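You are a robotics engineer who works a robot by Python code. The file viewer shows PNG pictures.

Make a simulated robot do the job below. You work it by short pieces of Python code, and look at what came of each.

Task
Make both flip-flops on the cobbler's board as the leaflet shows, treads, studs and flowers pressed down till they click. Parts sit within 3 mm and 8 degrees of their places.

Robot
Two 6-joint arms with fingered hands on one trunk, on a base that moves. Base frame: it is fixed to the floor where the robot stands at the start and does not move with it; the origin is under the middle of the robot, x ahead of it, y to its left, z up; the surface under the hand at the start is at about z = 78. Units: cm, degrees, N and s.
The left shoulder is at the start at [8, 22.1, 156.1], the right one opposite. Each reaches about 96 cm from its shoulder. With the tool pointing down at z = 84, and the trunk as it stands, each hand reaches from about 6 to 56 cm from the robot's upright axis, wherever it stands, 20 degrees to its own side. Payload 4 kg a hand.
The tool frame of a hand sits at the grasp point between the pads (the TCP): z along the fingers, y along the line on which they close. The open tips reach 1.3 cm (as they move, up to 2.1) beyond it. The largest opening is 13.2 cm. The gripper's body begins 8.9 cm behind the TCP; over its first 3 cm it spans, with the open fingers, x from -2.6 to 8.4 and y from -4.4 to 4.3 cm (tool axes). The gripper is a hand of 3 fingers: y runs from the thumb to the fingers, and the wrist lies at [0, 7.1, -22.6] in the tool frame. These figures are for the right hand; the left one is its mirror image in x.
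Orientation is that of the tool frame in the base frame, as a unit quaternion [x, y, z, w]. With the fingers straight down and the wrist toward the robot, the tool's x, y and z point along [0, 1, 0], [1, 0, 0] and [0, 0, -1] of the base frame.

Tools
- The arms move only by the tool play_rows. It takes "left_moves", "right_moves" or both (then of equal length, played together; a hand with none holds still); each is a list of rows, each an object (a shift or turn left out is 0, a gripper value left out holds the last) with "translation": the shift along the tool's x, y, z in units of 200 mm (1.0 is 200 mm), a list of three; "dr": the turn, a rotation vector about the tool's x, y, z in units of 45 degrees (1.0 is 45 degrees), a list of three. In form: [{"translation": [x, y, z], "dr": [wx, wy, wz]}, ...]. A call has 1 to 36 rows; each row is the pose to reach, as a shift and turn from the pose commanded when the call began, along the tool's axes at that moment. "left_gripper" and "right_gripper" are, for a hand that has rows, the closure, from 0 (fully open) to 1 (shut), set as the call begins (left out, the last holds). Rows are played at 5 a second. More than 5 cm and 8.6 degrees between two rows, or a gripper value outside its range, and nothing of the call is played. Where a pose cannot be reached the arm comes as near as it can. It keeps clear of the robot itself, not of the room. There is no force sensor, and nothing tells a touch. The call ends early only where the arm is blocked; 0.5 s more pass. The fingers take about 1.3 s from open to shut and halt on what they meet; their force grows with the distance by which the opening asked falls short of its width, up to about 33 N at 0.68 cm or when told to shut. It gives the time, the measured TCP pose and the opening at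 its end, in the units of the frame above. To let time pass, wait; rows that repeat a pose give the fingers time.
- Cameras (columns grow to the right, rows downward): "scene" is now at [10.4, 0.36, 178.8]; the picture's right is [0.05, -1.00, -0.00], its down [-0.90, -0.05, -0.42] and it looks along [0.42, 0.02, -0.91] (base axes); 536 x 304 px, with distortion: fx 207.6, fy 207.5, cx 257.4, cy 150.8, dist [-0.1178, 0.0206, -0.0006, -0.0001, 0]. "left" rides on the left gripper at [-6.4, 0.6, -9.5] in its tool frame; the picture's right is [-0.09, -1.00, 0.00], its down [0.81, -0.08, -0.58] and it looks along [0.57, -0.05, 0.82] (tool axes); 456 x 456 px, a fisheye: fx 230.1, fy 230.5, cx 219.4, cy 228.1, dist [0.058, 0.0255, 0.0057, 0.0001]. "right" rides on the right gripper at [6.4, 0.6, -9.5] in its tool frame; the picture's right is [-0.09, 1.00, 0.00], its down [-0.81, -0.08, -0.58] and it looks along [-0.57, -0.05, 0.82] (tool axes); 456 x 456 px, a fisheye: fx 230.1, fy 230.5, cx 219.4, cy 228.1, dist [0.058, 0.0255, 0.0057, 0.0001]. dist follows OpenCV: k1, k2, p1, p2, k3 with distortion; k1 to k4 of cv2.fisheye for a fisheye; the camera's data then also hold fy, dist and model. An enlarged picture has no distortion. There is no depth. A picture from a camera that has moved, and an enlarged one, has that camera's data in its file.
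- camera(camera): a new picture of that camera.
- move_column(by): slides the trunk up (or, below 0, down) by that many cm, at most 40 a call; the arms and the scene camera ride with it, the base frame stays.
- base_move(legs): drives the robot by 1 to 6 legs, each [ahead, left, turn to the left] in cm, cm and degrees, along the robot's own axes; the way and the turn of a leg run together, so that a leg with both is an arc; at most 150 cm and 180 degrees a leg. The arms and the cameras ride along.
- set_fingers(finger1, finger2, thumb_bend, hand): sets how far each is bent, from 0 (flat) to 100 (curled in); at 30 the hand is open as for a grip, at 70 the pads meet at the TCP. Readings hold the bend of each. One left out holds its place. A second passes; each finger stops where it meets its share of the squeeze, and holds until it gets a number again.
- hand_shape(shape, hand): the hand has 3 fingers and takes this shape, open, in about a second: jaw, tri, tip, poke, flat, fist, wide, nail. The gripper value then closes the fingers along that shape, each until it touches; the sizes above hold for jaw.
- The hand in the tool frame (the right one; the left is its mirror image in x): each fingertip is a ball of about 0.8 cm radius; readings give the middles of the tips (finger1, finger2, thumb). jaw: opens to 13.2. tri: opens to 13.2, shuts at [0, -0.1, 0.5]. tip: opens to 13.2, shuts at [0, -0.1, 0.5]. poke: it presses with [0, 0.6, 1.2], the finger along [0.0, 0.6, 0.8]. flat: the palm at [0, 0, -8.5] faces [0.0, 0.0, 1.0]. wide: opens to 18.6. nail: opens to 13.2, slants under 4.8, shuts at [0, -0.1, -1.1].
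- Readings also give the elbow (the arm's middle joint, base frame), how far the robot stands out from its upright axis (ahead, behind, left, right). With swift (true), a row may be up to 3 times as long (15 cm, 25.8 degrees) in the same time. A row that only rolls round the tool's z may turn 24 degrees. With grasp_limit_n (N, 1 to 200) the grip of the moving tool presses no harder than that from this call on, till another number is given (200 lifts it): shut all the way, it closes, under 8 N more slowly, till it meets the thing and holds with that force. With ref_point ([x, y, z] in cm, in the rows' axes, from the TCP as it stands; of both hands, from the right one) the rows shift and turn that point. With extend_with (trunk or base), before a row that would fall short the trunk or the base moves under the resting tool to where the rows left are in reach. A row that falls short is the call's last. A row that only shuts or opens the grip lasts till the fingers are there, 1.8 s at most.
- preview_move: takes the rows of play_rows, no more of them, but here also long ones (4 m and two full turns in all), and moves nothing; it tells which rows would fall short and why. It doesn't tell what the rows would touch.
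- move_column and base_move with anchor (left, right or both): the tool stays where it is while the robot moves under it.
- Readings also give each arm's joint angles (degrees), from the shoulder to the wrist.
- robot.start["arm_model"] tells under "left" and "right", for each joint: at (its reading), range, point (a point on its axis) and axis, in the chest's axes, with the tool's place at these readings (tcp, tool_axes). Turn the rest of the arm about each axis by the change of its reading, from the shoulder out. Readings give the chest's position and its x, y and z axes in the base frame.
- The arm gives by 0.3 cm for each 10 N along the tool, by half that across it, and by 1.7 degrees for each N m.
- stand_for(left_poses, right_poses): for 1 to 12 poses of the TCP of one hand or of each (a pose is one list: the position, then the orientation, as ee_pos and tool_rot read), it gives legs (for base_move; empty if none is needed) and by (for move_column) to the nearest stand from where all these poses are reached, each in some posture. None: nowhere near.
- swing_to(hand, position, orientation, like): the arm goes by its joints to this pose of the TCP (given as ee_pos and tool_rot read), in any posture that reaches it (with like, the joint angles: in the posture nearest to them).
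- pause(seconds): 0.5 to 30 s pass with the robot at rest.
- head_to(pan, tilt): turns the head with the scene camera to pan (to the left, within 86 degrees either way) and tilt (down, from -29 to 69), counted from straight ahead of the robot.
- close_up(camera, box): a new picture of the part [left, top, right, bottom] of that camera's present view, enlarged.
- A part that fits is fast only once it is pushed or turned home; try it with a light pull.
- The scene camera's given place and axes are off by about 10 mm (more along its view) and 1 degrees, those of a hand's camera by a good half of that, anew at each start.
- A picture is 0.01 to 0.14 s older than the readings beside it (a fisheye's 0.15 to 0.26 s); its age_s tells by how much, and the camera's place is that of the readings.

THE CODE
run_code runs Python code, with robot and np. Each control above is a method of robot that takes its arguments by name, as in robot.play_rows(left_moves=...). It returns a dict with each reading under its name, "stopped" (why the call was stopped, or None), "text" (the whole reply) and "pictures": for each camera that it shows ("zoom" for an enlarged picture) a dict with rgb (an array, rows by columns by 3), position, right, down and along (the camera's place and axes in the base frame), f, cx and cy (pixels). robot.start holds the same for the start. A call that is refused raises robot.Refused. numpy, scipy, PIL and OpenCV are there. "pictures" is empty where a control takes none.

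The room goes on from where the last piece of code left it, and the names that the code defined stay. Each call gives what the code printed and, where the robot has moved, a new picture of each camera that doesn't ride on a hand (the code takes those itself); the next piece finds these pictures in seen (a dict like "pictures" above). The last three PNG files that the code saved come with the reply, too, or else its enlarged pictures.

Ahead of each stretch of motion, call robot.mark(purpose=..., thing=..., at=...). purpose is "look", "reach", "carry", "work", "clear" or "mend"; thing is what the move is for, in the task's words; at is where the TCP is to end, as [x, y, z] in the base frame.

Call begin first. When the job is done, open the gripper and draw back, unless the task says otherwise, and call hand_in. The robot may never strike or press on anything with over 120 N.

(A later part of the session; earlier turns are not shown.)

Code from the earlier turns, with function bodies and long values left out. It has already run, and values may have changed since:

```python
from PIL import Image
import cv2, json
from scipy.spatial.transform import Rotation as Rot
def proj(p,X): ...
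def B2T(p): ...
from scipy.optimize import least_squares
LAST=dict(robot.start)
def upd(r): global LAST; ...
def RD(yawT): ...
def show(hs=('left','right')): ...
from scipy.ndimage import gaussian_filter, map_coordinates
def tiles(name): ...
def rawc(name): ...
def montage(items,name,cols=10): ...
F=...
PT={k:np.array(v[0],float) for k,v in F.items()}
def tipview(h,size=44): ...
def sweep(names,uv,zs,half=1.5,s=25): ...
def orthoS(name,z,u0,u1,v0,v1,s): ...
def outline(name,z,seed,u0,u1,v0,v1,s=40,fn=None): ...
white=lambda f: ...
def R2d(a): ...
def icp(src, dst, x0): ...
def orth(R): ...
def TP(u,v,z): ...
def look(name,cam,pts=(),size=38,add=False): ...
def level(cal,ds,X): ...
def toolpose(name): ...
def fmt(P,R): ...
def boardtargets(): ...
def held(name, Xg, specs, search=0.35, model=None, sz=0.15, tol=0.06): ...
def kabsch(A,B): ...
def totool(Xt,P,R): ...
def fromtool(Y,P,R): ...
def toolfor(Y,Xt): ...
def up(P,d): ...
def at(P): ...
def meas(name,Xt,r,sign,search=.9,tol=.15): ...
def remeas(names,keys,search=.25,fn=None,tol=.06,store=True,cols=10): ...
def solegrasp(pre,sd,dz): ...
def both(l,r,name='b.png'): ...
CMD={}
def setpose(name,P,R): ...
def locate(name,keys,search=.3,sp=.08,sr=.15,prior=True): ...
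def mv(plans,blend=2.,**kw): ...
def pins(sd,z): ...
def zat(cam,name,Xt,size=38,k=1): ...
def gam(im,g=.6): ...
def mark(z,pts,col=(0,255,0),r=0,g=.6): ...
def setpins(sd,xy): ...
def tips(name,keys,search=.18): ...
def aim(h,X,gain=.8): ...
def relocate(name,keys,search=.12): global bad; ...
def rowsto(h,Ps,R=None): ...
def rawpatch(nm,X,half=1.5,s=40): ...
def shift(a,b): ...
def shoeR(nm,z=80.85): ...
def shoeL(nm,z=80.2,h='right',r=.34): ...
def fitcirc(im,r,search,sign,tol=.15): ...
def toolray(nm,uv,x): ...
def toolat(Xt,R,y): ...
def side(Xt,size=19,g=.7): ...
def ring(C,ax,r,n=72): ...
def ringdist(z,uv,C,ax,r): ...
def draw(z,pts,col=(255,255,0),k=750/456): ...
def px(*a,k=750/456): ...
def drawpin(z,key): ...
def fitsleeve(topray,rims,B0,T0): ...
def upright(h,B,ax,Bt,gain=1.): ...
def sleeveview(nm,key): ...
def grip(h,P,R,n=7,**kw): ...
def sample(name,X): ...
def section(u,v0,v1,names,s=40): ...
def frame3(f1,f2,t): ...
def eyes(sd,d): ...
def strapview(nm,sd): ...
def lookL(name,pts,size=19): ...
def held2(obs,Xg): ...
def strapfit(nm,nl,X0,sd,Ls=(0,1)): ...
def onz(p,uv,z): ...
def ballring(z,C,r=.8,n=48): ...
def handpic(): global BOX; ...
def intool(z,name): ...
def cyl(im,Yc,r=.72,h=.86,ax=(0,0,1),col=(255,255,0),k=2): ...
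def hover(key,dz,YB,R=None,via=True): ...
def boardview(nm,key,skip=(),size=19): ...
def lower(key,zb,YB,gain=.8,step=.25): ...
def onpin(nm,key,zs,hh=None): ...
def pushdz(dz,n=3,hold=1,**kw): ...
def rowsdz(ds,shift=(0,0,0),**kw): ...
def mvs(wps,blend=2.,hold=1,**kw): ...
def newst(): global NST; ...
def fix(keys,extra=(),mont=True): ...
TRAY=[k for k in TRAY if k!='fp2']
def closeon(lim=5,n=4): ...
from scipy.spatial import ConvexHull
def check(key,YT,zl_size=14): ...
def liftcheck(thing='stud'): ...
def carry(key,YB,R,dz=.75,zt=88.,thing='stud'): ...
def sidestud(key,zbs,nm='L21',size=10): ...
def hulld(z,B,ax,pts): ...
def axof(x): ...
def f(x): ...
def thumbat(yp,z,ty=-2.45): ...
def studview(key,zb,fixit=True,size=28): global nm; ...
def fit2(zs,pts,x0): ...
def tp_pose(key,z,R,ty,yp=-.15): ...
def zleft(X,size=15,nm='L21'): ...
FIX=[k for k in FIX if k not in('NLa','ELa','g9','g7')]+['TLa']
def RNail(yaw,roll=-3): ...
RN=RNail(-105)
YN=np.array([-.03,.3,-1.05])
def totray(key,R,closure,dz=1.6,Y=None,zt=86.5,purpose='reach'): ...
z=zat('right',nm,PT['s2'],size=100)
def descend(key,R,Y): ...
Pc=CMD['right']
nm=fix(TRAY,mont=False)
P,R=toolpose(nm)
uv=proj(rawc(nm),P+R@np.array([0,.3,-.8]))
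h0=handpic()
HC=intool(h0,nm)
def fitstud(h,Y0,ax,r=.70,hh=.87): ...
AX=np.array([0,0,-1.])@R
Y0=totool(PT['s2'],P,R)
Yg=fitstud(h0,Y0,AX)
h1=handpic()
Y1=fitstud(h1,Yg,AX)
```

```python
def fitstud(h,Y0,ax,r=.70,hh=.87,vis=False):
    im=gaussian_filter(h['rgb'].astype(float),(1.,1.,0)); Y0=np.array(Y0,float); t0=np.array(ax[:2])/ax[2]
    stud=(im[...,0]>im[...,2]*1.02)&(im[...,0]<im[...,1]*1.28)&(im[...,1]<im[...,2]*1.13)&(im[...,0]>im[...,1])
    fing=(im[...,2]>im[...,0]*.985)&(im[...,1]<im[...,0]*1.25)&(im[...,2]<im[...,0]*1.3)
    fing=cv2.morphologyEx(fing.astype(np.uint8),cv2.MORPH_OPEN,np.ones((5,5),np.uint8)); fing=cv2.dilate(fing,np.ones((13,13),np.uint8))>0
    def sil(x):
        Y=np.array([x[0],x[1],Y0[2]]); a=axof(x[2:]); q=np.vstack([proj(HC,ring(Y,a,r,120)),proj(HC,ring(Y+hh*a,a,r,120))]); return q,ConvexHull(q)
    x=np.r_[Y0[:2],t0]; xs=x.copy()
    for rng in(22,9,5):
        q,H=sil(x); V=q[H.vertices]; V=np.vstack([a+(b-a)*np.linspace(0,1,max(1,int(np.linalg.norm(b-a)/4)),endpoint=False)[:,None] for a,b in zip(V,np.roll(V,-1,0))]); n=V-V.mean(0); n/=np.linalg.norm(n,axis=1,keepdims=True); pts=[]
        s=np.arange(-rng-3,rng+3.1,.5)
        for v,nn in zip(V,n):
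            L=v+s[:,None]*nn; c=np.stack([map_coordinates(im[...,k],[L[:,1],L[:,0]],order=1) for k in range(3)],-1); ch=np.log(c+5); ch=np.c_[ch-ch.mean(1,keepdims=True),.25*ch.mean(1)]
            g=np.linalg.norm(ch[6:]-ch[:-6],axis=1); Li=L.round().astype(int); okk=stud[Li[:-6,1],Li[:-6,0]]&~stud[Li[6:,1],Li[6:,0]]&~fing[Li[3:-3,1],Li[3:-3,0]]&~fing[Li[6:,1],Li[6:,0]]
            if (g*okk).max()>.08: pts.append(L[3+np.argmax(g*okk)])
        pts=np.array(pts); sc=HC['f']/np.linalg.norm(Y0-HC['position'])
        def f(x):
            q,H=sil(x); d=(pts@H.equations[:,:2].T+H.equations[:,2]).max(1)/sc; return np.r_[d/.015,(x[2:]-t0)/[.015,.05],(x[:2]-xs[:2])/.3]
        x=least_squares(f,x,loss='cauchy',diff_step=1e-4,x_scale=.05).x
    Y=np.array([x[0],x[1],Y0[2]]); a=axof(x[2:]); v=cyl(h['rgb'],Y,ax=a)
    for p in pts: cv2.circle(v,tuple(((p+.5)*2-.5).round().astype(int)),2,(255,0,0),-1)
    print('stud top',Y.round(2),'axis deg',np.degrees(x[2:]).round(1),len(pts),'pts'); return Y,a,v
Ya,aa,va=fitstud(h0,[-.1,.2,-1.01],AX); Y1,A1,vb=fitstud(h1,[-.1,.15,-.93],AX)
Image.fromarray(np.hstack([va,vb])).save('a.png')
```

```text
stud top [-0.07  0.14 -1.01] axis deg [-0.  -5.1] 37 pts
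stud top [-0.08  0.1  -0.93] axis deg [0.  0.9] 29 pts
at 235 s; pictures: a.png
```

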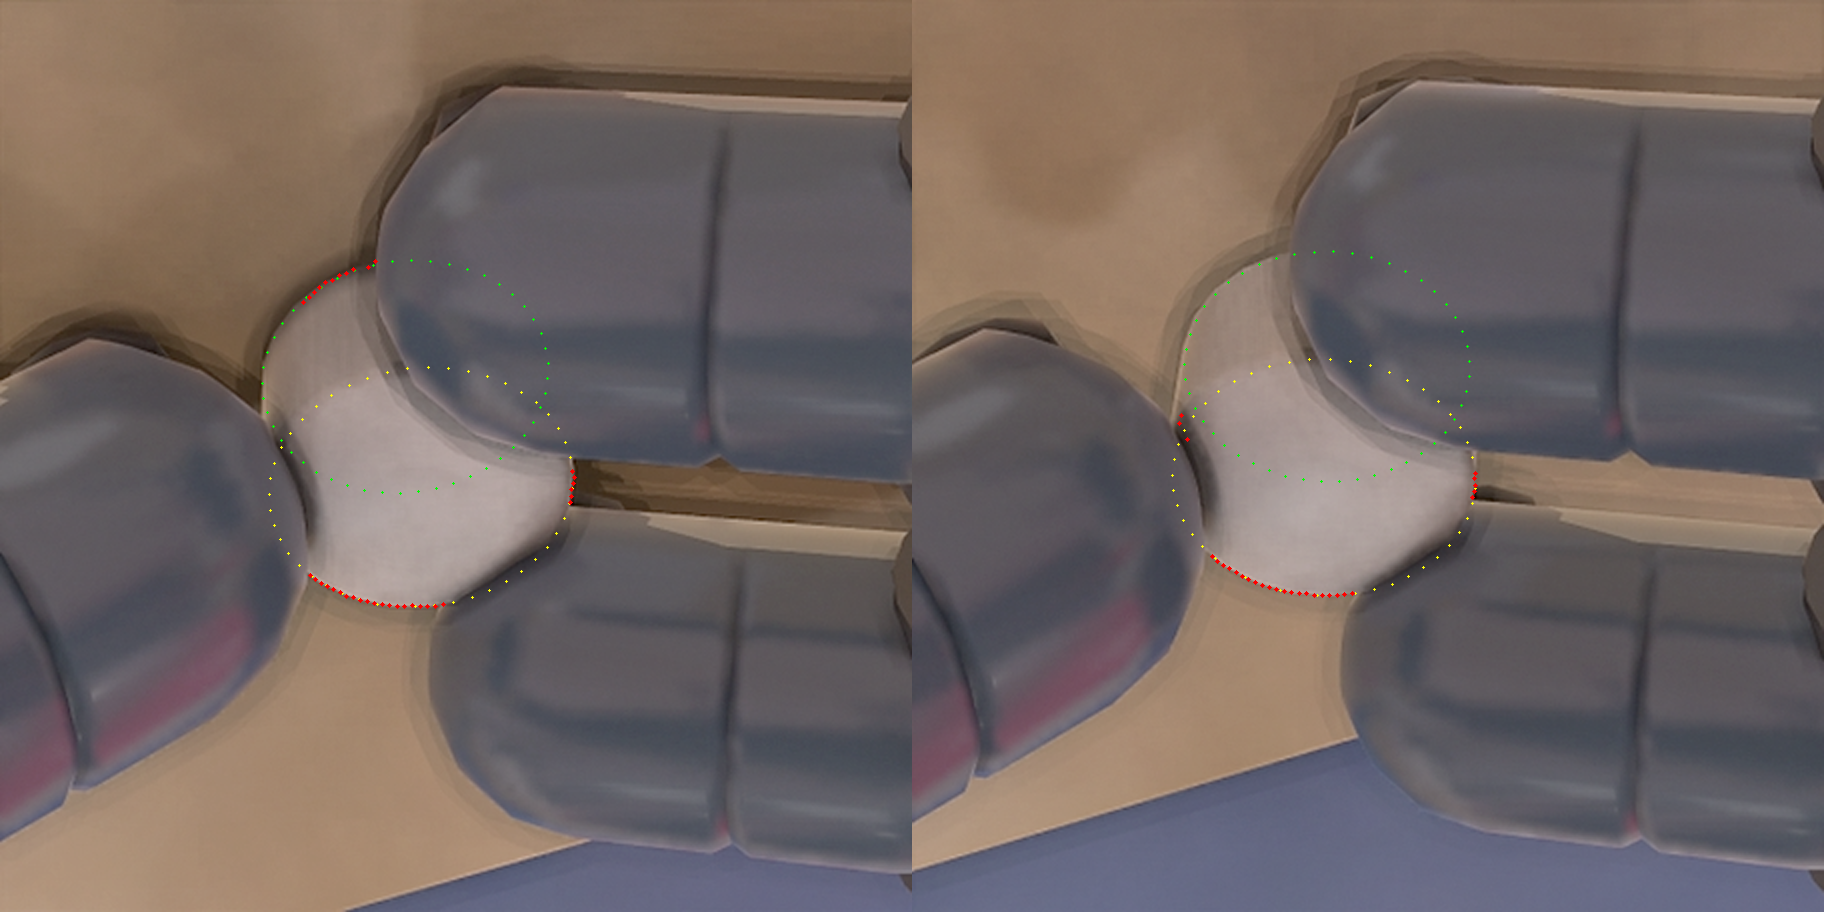

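```python
def carry(key,YB,R,dz=.6,zb=86.,thing='stud'):
    # zb: height of the part's underside in transit
    P0,R0=CMD['right']; Ph=toolat(up(PT[key],dz),R,YB)
    robot.mark(purpose='carry',thing=thing,at=at(Ph))
    zt=max(zb+YB[2],Ph[2]+1.2)
    w=[(np.array([P0[0],P0[1],P0[2]+3.]),R0,2.5),(np.array([*(P0*.5+Ph*.5)[:2],zt]),R,3.8),(np.array([Ph[0],Ph[1],zt]),R,3.8),(up(Ph,.35),R,1.5),(Ph,R,.3)]
    mvs(w,blend=1.8,hold=1)
def check(key,YT,A):
    ks=[k for k in FIX if k not in(key,'E'+key[1:])]; nm=fix(ks); h=handpic(); Y,A,v=fitstud(h,YT,A); B=fromtool(Y+.87*A,*CMD['right'])
    print('bottom',B.round(2),'err',(B-PT[key]).round(2))
    zl=zleft(up(PT[key],.5),size=14); drawpin(zl,key); draw(zl,ring(B,[0,0,1],.7,36))
    Image.fromarray(np.hstack([zl['big'],cv2.resize(v,(750,750),interpolation=cv2.INTER_AREA)])).save('b.png'); return nm,Y,A
carry('NRt',Y1+.87*A1,RD(-105))
nm,Y2,A2=check('NRt',Y1,A1)
```

```text
12 rows
right T [ 59.84 -26.67  84.91] yaw -104.98 z [-0.0102 -0.0049 -0.9999] open 0.54 q [-23.2, -9.8, 0.0, 113.0, 31.3, -78.5, 128.2] tips [[1.19, 0.9, -0.99], [-1.21, 0.86, -1.16], [-0.04, -1.32, -1.17]]
t 237.8 stopped None
R85 resid {'g2': 0.016, 'g3': 0.013, 'g4': 0.039, 'NLb': 0.011, 'NRa': 0.048, 'ERa': 0.022, 'QRi': 0.037, 'TLt': 0.014, 'ELb': 0.006, 'QLi': 0.01, 'TLa': 0.027}
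  ds [ 0.13 -0.09  0.1 ] [-0.05  0.1  -0.1 ] tool [ 59.89 -26.69  85.11] yaw -105.21 tilt [-0.55 -0.27]
R85 resid {'g2': 0.014, 'g3': 0.016, 'NLb': 0.011, 'NRa': 0.053, 'ERa': 0.027, 'QRi': 0.02, 'TLt': 0.016, 'ELb': 0.003, 'QLi': 0.005, 'TLa': 0.029} tool [ 59.89 -26.67  85.09] yaw -105.17 tilt [-0.64 -0.3 ]
stud top [-0.06  0.09 -0.93] axis deg [-0.4 -0.7] 64 pts
bottom [ 59.81 -26.72  85.15] err [-0.04  0.01  0.62]
at 238 s; pictures: scene, m.png, b.png
```

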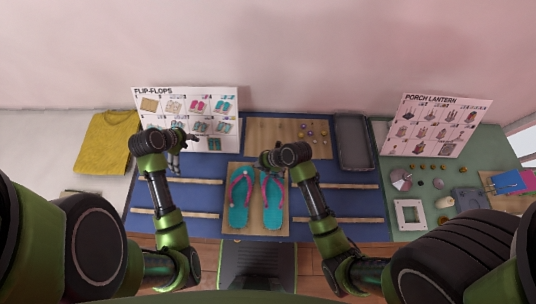

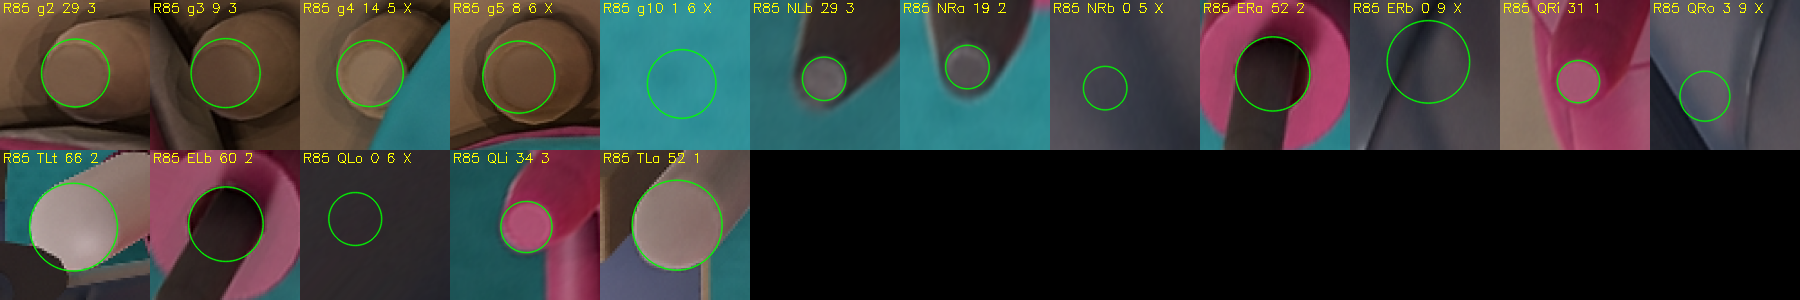

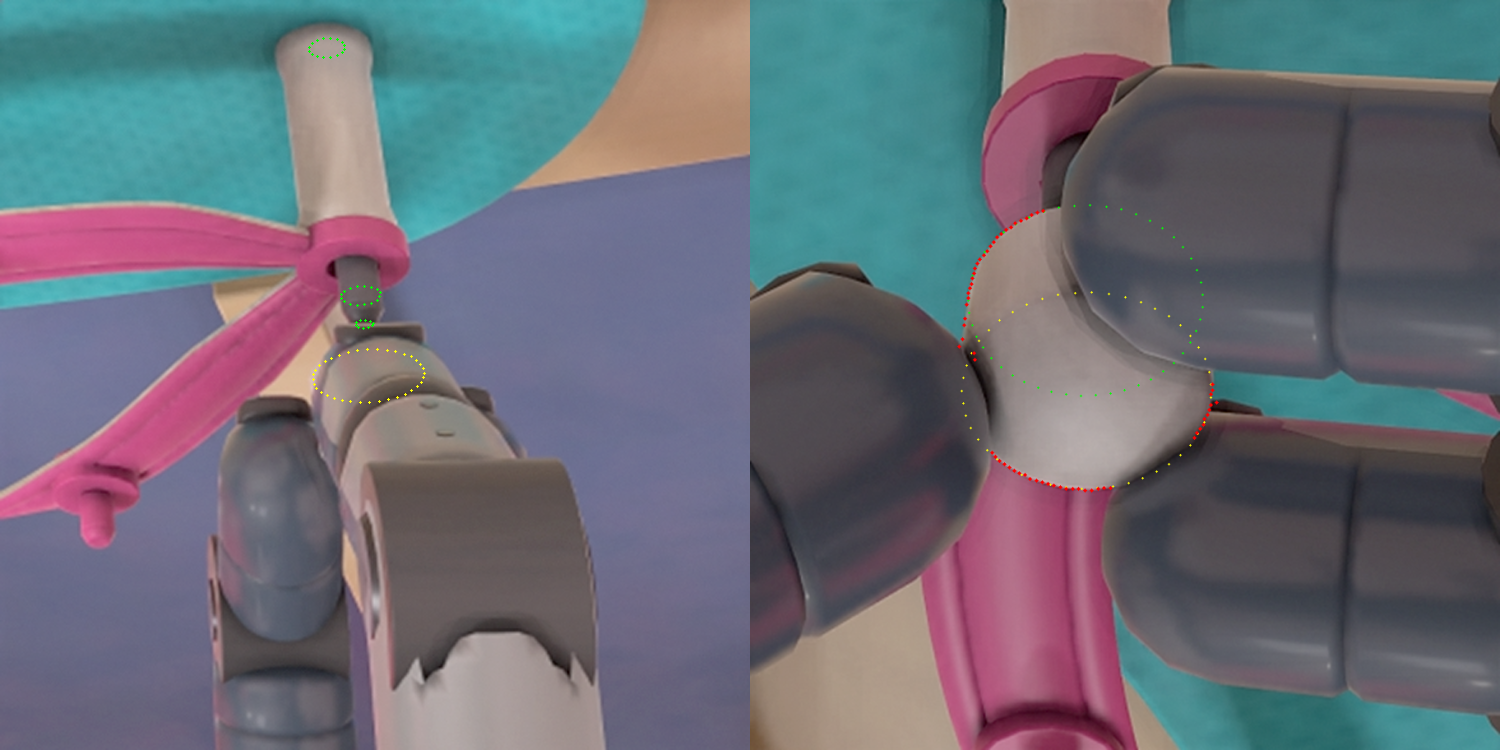

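```python
def place(key,Y,A,zseat,push=.55,lim=6,thing='stud'):
    YB=Y+.87*A; robot.mark(purpose='carry',thing=thing,at=at(toolat([*PT[key][:2],zseat+.15],CMD['right'][1],YB)))
    lower(key,zseat+.2,YB,step=.28)
def presshome(push=.65,lim=6,thing='stud'):
    robot.mark(purpose='work',thing=thing,at=at(up(CMD['right'][0],-.3)))
    rowsdz([-.05,-push*.45,-push*.8,-push,-push],right_gripper=1.,grasp_limit_n=lim)
place('NRt',Y2,A2,83.8)
h2=handpic(); Y3,A3,v=fitstud(h2,Y2,A2)
presshome(); Pc=CMD['right']
CMD['right']=(up(Pc[0],.35),Pc[1])
zl_,zr_=studview('NRt',83.8,size=40); print('force',(CMD['right'][0]-Pc[0])[2]/.03); CMD['right']=Pc
Image.fromarray(v).resize((600,600)).save('a.png')
```

```text
right T [ 59.76 -26.55  83.79] yaw -104.98 z [-0.0095 -0.003  -0.9999] open 0.58 q [-23.2, -10.1, 0.0, 111.3, 31.6, -76.8, 127.2] tips [[1.19, 0.9, -0.99], [-1.21, 0.86, -1.16], [-0.05, -1.35, -1.3]]
t 239.1 stopped None
stud top [-0.06  0.09 -0.93] axis deg [-0.6 -2.8] 65 pts
right T [ 59.84 -26.52  83.33] yaw -104.98 z [-0.0076 -0.0037 -1.    ] open 0.58 q [-23.1, -10.0, 0.0, 110.5, 31.7, -76.2, 126.7] tips [[1.21, 0.72, -1.11], [-1.17, 0.75, -1.21], [0.06, -1.15, -1.45]]
t 240.3 stopped None
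R86 resid {'g2': 0.026, 'g3': 0.015, 'NLb': 0.026, 'NRa': 0.036, 'ERa': 0.037, 'QRi': 0.015, 'ELb': 0.014, 'QLi': 0.013, 'TLa': 0.035}
  ds [ 0.08 -0.04  0.04] [-0.1  -0.01 -0.18] tool [ 59.93 -26.66  83.44] yaw -105.14 tilt [-0.51 -0.23]
R86 resid {'g2': 0.02, 'g3': 0.012, 'NLb': 0.022, 'NRa': 0.044, 'ERa': 0.046, 'QRi': 0.013, 'ELb': 0.008, 'QLi': 0.018, 'TLa': 0.028} tool [ 59.92 -26.66  83.43] yaw -105.16 tilt [-0.52 -0.2 ]
force 4.6068641907012875
at 240 s; pictures: scene, b.png, a.png
```

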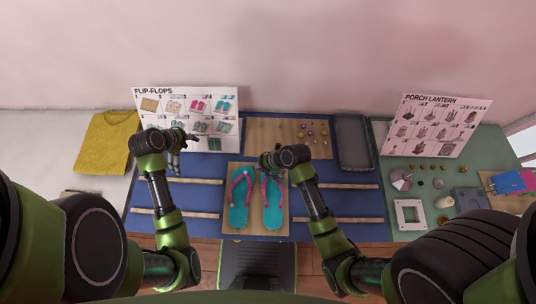

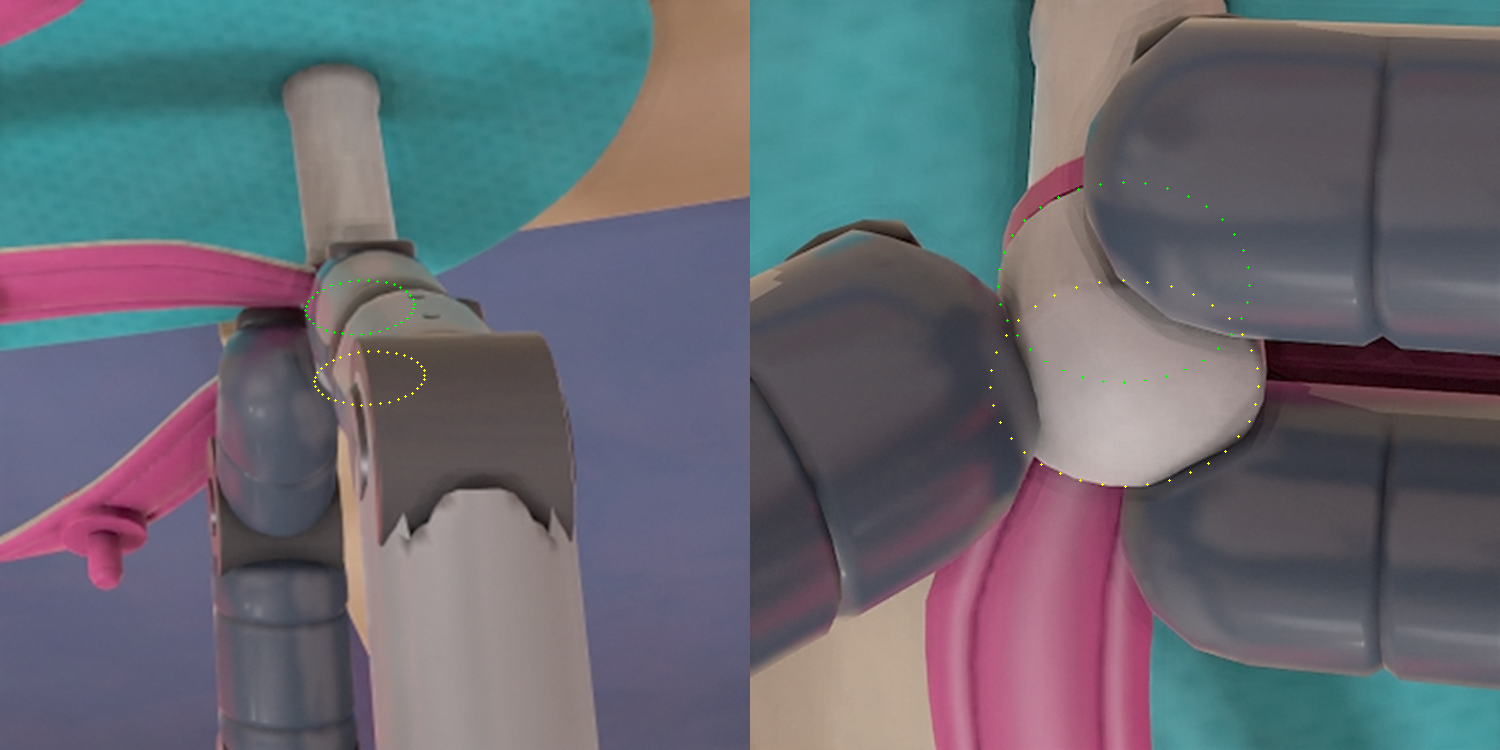

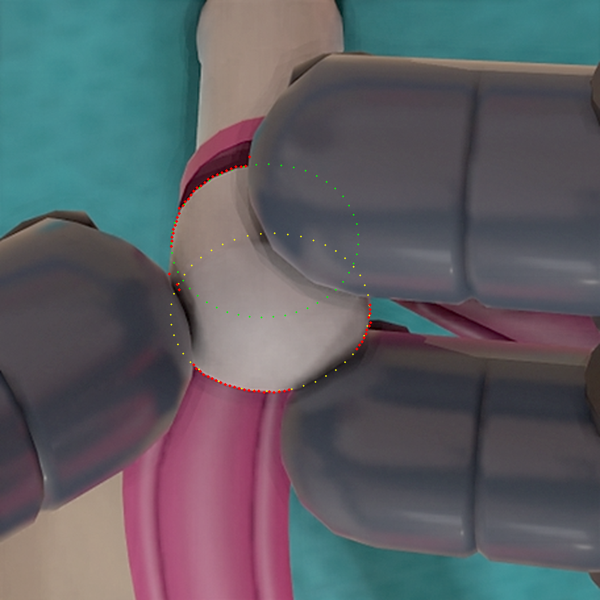

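```python
robot.mark(purpose='work',thing='stud',at=at(up(CMD['right'][0],.75)))
rowsdz([-.18,-.33,-.33,.05,.4,.65,.78,.8,.8])
zl_,zr_=studview('NRt',83.8,size=40)
```

```text
right T [ 59.86 -26.71  83.99] yaw -104.98 z [-0.0095 -0.003  -0.9999] open 0.27 q [-23.1, -10.0, 0.0, 111.4, 31.6, -77.1, 127.2] tips [[1.25, 0.72, -1.11], [-1.23, 0.68, -1.18], [-0.01, -1.15, -1.11]]
t 242.7 stopped None
R87 resid {'g2': 0.016, 'g3': 0.008, 'g5': 0.03, 'NLb': 0.023, 'NRa': 0.045, 'ERa': 0.078, 'QRi': 0.06, 'TLt': 0.123, 'ELb': 0.005, 'QLi': 0.011, 'TLa': 0.039}
  ds [ 0.13 -0.05  0.04] [-0.07 -0.01 -0.01] tool [ 59.9  -26.66  83.9 ] yaw -105.15 tilt [-0.54 -0.24]
R87 resid {'g2': 0.02, 'g3': 0.014, 'NLb': 0.02, 'NRa': 0.047, 'ERa': 0.077, 'QRi': 0.05, 'TLt': 0.077, 'ELb': 0.002, 'QLi': 0.012, 'TLa': 0.03} tool [ 59.91 -26.68  83.9 ] yaw -105.16 tilt [-0.55 -0.22]
at 243 s; pictures: scene, b.png
```

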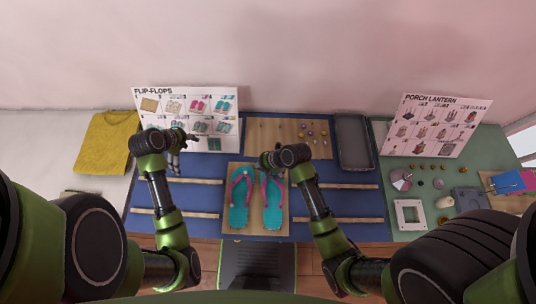

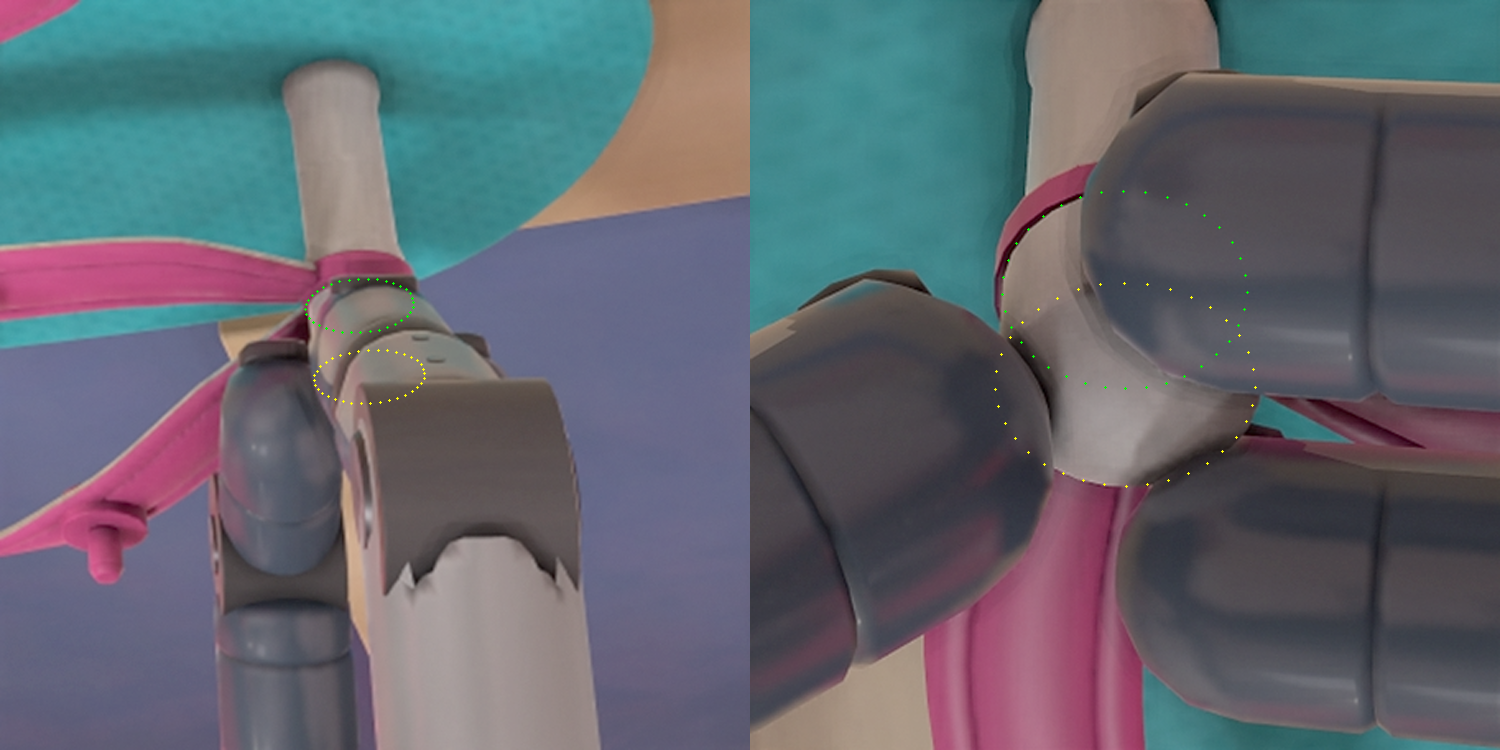

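```python
FIX=[k for k in FIX if k not in('NRt','ERt')]
base=[k for k in FIX if k[:2] not in('ER','QR') and k!='TLt']; relocate(nm,base)
for k in('ERa','QRi','NRa'):
    m=meas(nm,PT[k],*F[k][1:],search=.2,tol=.08); print(k,(m['X']-PT[k]).round(2),m['ok'])
    if k!='NRa' and m['ok']: d=m['X']-PT[k]; PT[k]=m['X']; PT[{'ERa':'ERb','QRi':'QRo'}[k]]+=d
PT['TRt']=np.array([59.85,-26.73,84.67]); F['TRt']=(None,.7,0); FIX.append('TRt')
R6=RNail(-120)
nm=totray('s6',R6,.81)
z=zat('right',nm,PT['s6'],size=120); Image.fromarray(gam(z['rgb'],.75)).resize((700,700),Image.BICUBIC).save('b.png')
```

```text
R87 resid {'g2': 0.011, 'g3': 0.003, 'NLb': 0.02, 'NRa': 0.059, 'ELb': 0.007, 'QLi': 0.01, 'TLa': 0.024} tool [ 59.9  -26.66  83.9 ] yaw -105.17 tilt [-0.55 -0.23]
ERa [0.04 0.08 0.  ] True
QRi [-0.03  0.07  0.  ] True
NRa [0.04 0.05 0.  ] True
17 rows
right T [ 77.81 -51.93  80.08] yaw -119.78 z [-0.0225 -0.0447 -0.9987] open 2.45 q [13.6, 13.9, 0.0, 78.2, 35.9, -82.3, 103.6] tips [[1.2, 2.06, -1.12], [-1.25, 2.13, -1.07], [-0.02, -2.09, -1.2]]
t 246.9 stopped None
R88 resid {'s6': 0.011, 'fy1': 0.009, 'fy2': 0.005, 'fp1': 0.012, 'fp2': 0.012}
  ds [ 0.12 -0.03  0.09] [0.15 0.07 0.04] tool [ 77.72 -51.96  80.17] yaw -119.83 tilt [-1.37 -2.37]
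R88 resid {'s6': 0.005, 'fy1': 0.003, 'fy2': 0.007, 'fp1': 0.005, 'fp2': 0.011} tool [ 77.72 -51.97  80.17] yaw -119.80 tilt [-1.34 -2.34]
s6 [-0.  0.  0.] True in tool [0.   0.24 0.74]
at 247 s; pictures: scene, m.png, b.png
```

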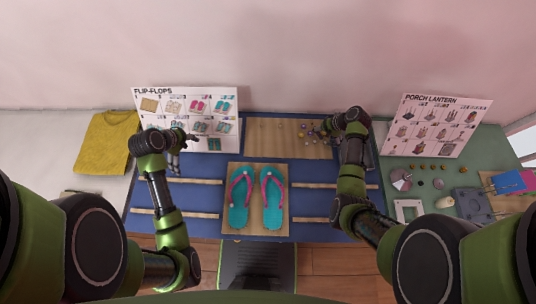

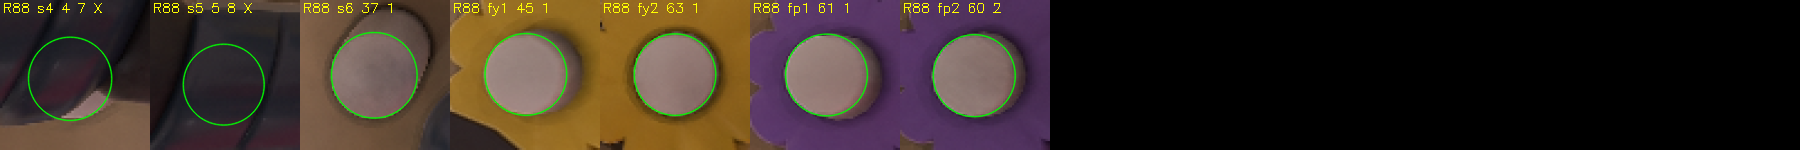

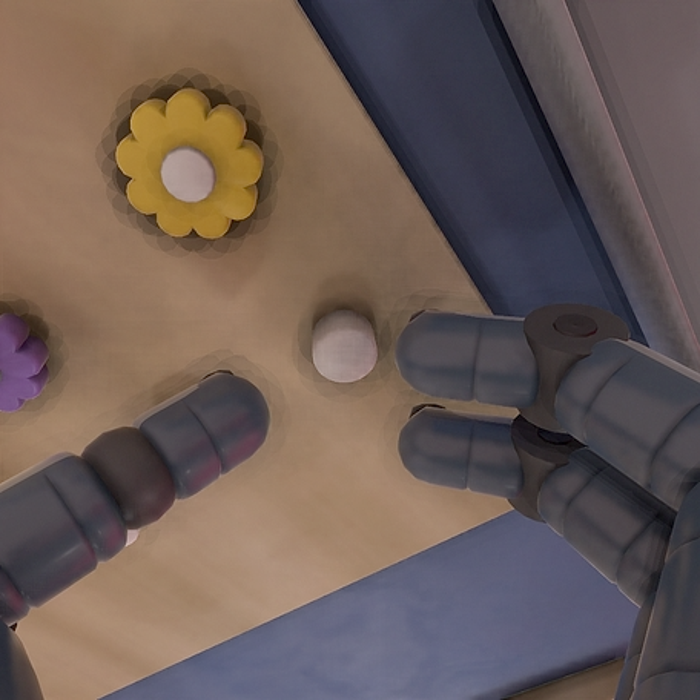

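```python
P,R=toolpose(nm); zz=zat('right',nm,B2T(P+R@np.array([1.5,5.,-3])),size=110); big=draw(zz,[PT['s6']]*2)
for u in np.arange(70,84,1.):
    draw(zz,[[u,-57.5,82.],[u,-57.5,82.]],(255,0,0))
for y in np.arange(2,9):
    for zt in np.arange(-1,-7,-1):
        q=proj(zz,P+R@np.array([2.2,y,zt]))*750/456; cv2.putText(big,'%d,%d'%(y,-zt),(int(q[0]),int(q[1])),0,.35,(0,255,0),1); cv2.circle(big,(int(q[0]),int(q[1])),2,(0,255,0),-1)
zs=zat('scene','S6',np.array([77,-57.5,81.]))
for u in np.arange(70,84,1.): draw(zs,[[u,-57.5,82.],[u,-57.5,82.]],(255,0,0),k=2); draw(zs,[[u,-57.5,78.1],[u,-57.5,78.1]],(0,255,0),k=2)
Image.fromarray(big).resize((1000,1000),Image.BICUBIC).save('a.png'); Image.fromarray(zs['big']).save('b.png')
```

```text
at 247 s; pictures: a.png, b.png
```

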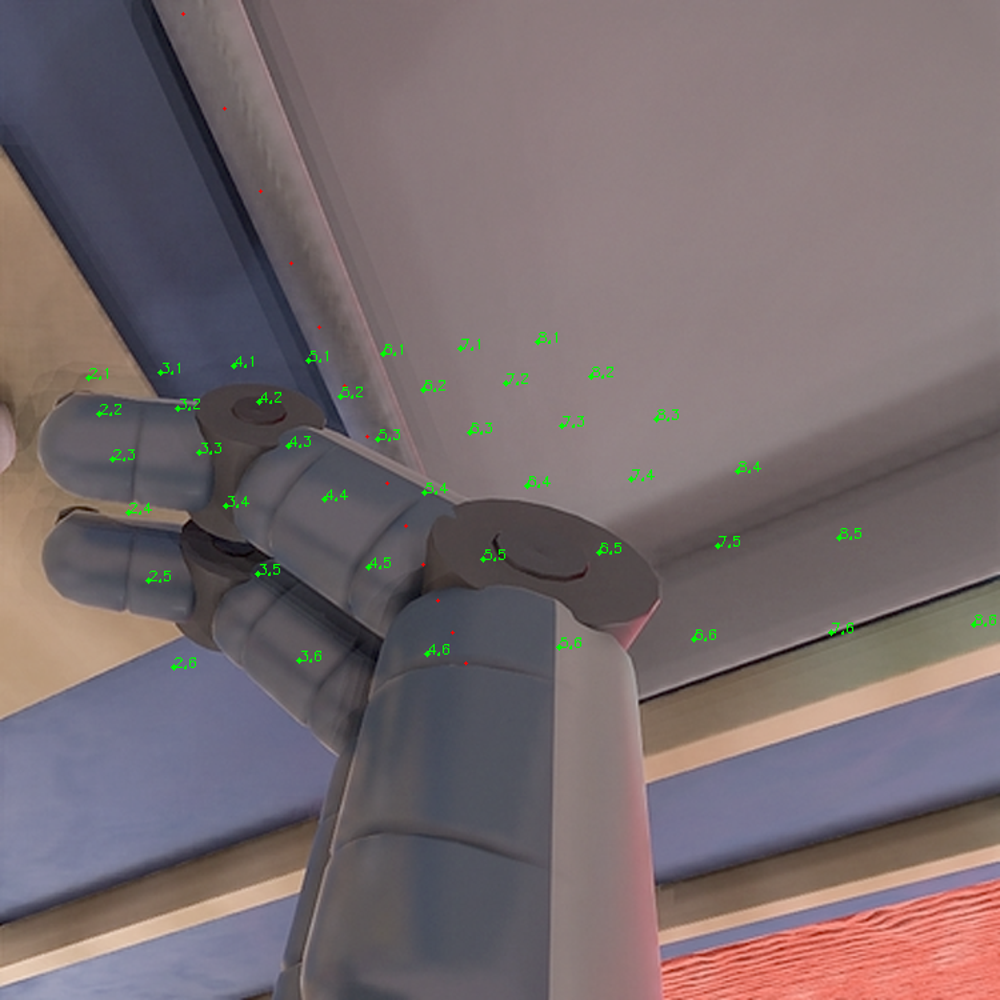

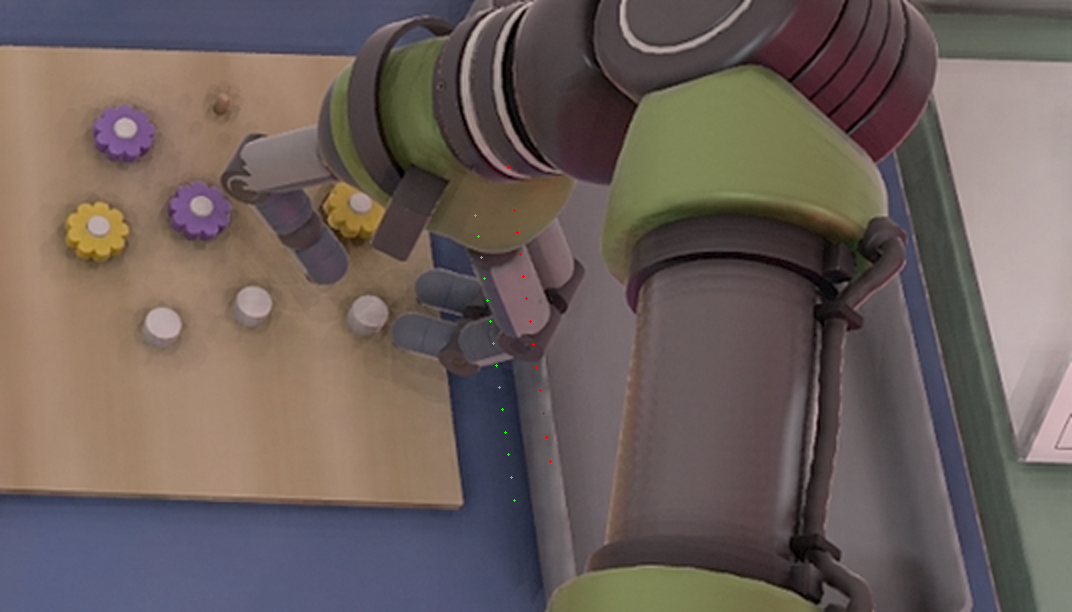

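```python
R6=RNail(-143); Ph=toolat(up(PT['s6'],1.15),R6,YN)
robot.mark(purpose='reach',thing='stud',at=at(toolat(PT['s6'],R6,YN)))
mvs([(up(Ph,.25),R6,.6),(Ph,R6,.3)],blend=.2,right_gripper=.835,grasp_limit_n=200)
nm=fix(TRAY); print(totool(PT['s6'],*CMD['right']).round(2))
P,R=toolpose(nm); zz=zat('right',nm,B2T(P+R@np.array([1.5,1.5,-2])),size=140); big=draw(zz,[PT['s6']]*2)
for u in np.arange(70,84,1.): draw(zz,[[u,-57.3,82.],[u,-57.3,82.]],(255,0,0))
Image.fromarray(big).save('a.png')
for y,zt in((4.6,-2.2),(4.9,-3.2),(5.4,-3.8),(6.2,-4.2)): print(fromtool(np.array([2.2,y,zt]),toolat(PT['s6'],R6,[-.03,.25,-1.1]),R6).round(2))
```

```text
8 rows
right T [ 77.84 -52.08  79.44] yaw -143.02 z [-0.0457 -0.0352 -0.9983] open 2.2 q [12.2, 11.0, 0.0, 81.0, 29.3, -68.8, 125.0] tips [[1.2, 1.92, -1.17], [-1.24, 1.91, -1.04], [0.12, -1.99, -1.16]]
t 248.7 stopped None
R89 resid {'s4': 0.002, 's5': 0.025, 's6': 0.003, 'fy1': 0.007, 'fy2': 0.01, 'fp1': 0.005}
  ds [-0.1 -0.1  0.1] [ 0.21 -0.04  0.07] tool [ 77.86 -52.13  79.46] yaw -143.02 tilt [-2.34 -1.88]
R89 resid {'s4': 0.001, 's5': 0.024, 's6': 0.004, 'fy1': 0.009, 'fy2': 0.009, 'fp1': 0.005} tool [ 77.86 -52.13  79.46] yaw -143.01 tilt [-2.31 -1.86]
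[-0.1   0.27  0.03]
[ 75.51 -56.57  80.77]
[ 75.31 -56.72  81.78]
[ 74.94 -57.    82.41]
[ 74.32 -57.47  82.85]
at 249 s; pictures: scene, m.png, a.png
```

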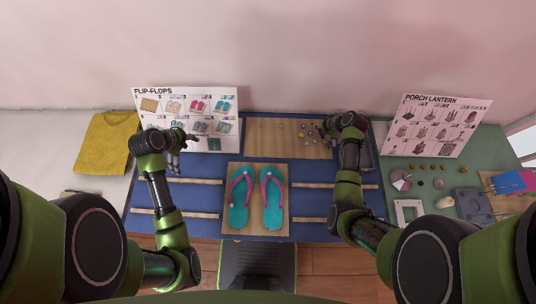

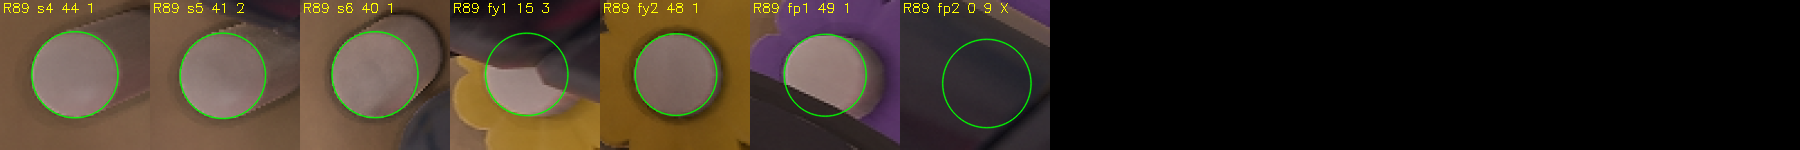

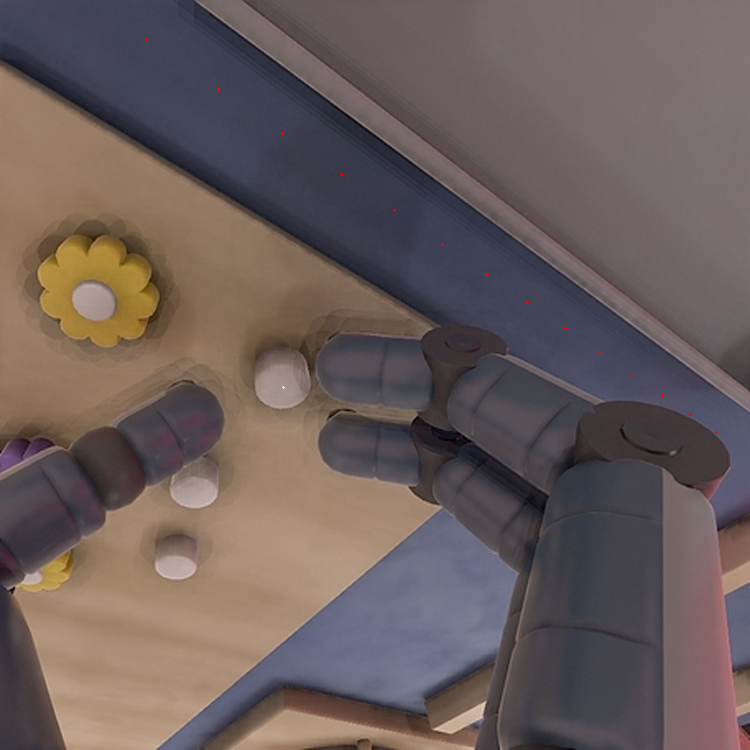

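```python
def pickstud(key,R):
    global h0,h1,Y1,A1,nm
    descend(key,R,[-.06,.25,-1.11]); Pc=CMD['right']
    closeon(lim=3,n=5); TRAY.remove(key)
    nm=fix(TRAY,mont=False); d=B2T(CMD['right'][0]-Pc[0]); print('deficit',d.round(2)); P,Rr=toolpose(nm); h0=handpic()
    Y0=totool(PT[key],P,Rr); Yg,Ag,va=fitstud(h0,[-.08,.17,Y0[2]],np.array([0,0,-1.])@Rr)
    CMD['right']=(up(CMD['right'][0],-max(0,d[2])*.8),CMD['right'][1])
    if not(.35<LAST['right_opening']<.85) or Yg[2]>-.94: Image.fromarray(va).save('a.png'); print('CHECK before lifting'); return
    robot.mark(purpose='carry',thing='stud',at=at(up(CMD['right'][0],1.4)))
    rowsdz([.1,.35,.8,1.25,1.4],right_gripper=1.,grasp_limit_n=1.5); h1=handpic()
    Y1,A1,vb=fitstud(h1,Yg+[0,0,.07],[0,0,1.]); Image.fromarray(np.hstack([va,vb])).resize((1400,700)).save('a.png')
pickstud('s6',R6)
```

```text
right T [ 77.79 -52.05  78.46] yaw -143.03 z [-0.0398 -0.0374 -0.9985] open 2.21 q [12.3, 11.0, 0.0, 79.3, 29.9, -67.3, 123.9] tips [[1.2, 1.92, -1.17], [-1.24, 1.91, -1.04], [0.06, -1.9, -1.25]]
t 249.8 stopped None
right T [ 77.75 -52.11  78.31] yaw -143.03 z [-0.0413 -0.0361 -0.9985] open 0.7 q [12.3, 11.1, 0.0, 79.2, 29.8, -67.2, 123.9] tips [[1.18, 1.14, -1.05], [-1.16, 0.98, -1.1], [0.0, -1.18, -1.28]]
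t 251.8 stopped None
R90 resid {'s4': 0.004, 's5': 0.025, 'fy2': 0.012, 'fp1': 0.011}
  ds [-0.01 -0.06 -0.11] [0.22 0.03 0.08] tool [ 77.85 -52.12  78.36] yaw -142.99 tilt [-2.19 -1.86]
R90 resid {'s4': 0.004, 's5': 0.022, 'fy2': 0.011, 'fp1': 0.007} tool [ 77.85 -52.12  78.36] yaw -142.99 tilt [-2.13 -1.85]
deficit [0.07 0.03 0.04]
stud top [ 0.    0.24 -1.07] axis deg [-0.1 -1.7] 31 pts
right T [ 77.85 -52.15  79.53] yaw -143.03 z [-0.0413 -0.0361 -0.9985] open 0.63 q [12.3, 10.9, 0.0, 81.6, 29.3, -69.2, 125.1] tips [[1.18, 1.14, -1.05], [-1.16, 0.98, -1.1], [0.06, -1.33, -1.14]]
t 253.2 stopped None
stud top [ 0.02  0.19 -1.  ] axis deg [0.  4.7] 37 pts
at 253 s; pictures: scene, a.png
```

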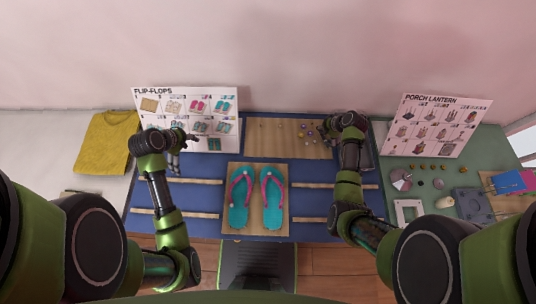

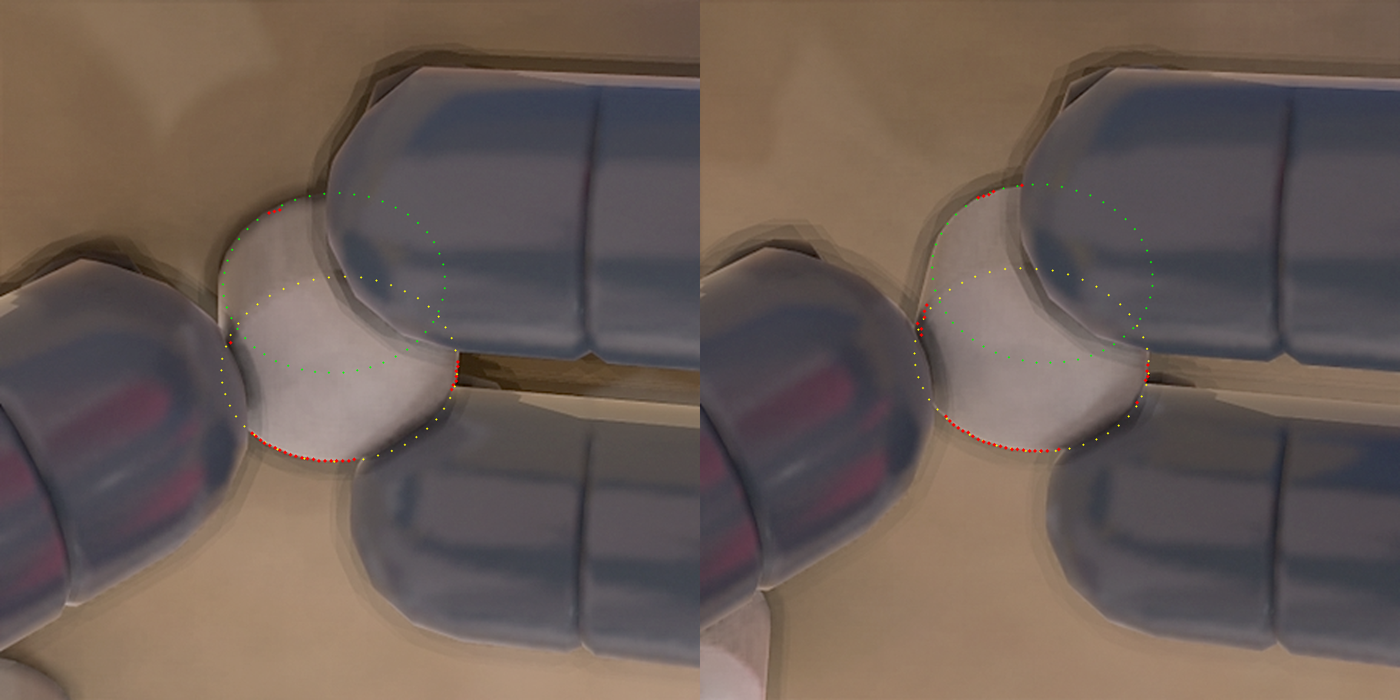

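```python
carry('NRb',Y1+.87*A1,RNail(-120,3))
nm,Y2,A2=check('NRb',Y1,A1)
```

```text
18 rows
right T [ 47.07 -31.16  82.35] yaw -119.90 z [ 0.0234  0.0419 -0.9988] open 0.63 q [-28.1, -35.1, 0.0, 125.4, 26.4, -55.4, 139.2] tips [[1.18, 1.14, -1.05], [-1.16, 0.98, -1.1], [0.03, -1.19, -1.29]]
t 256.9 stopped None
R91 resid {'QRi': 0.093, 'QRo': 0.018, 'TLa': 0.172}
  ds [ 0.03 -0.   -0.04] [ 0.16 -0.04  0.08] tool [ 47.05 -31.12  82.38] yaw -120.01 tilt [1.38 2.52]
R91 resid {'QRi': 0.014, 'QRo': 0.013} tool [ 47.02 -31.16  82.47] yaw -120.04 tilt [1.38 2.59]
stud top [ 0.05  0.2  -1.  ] axis deg [-0.1  5. ] 64 pts
bottom [ 46.93 -31.42  82.59] err [-0.18 -0.05  0.67]
at 257 s; pictures: scene, m.png, b.png
```

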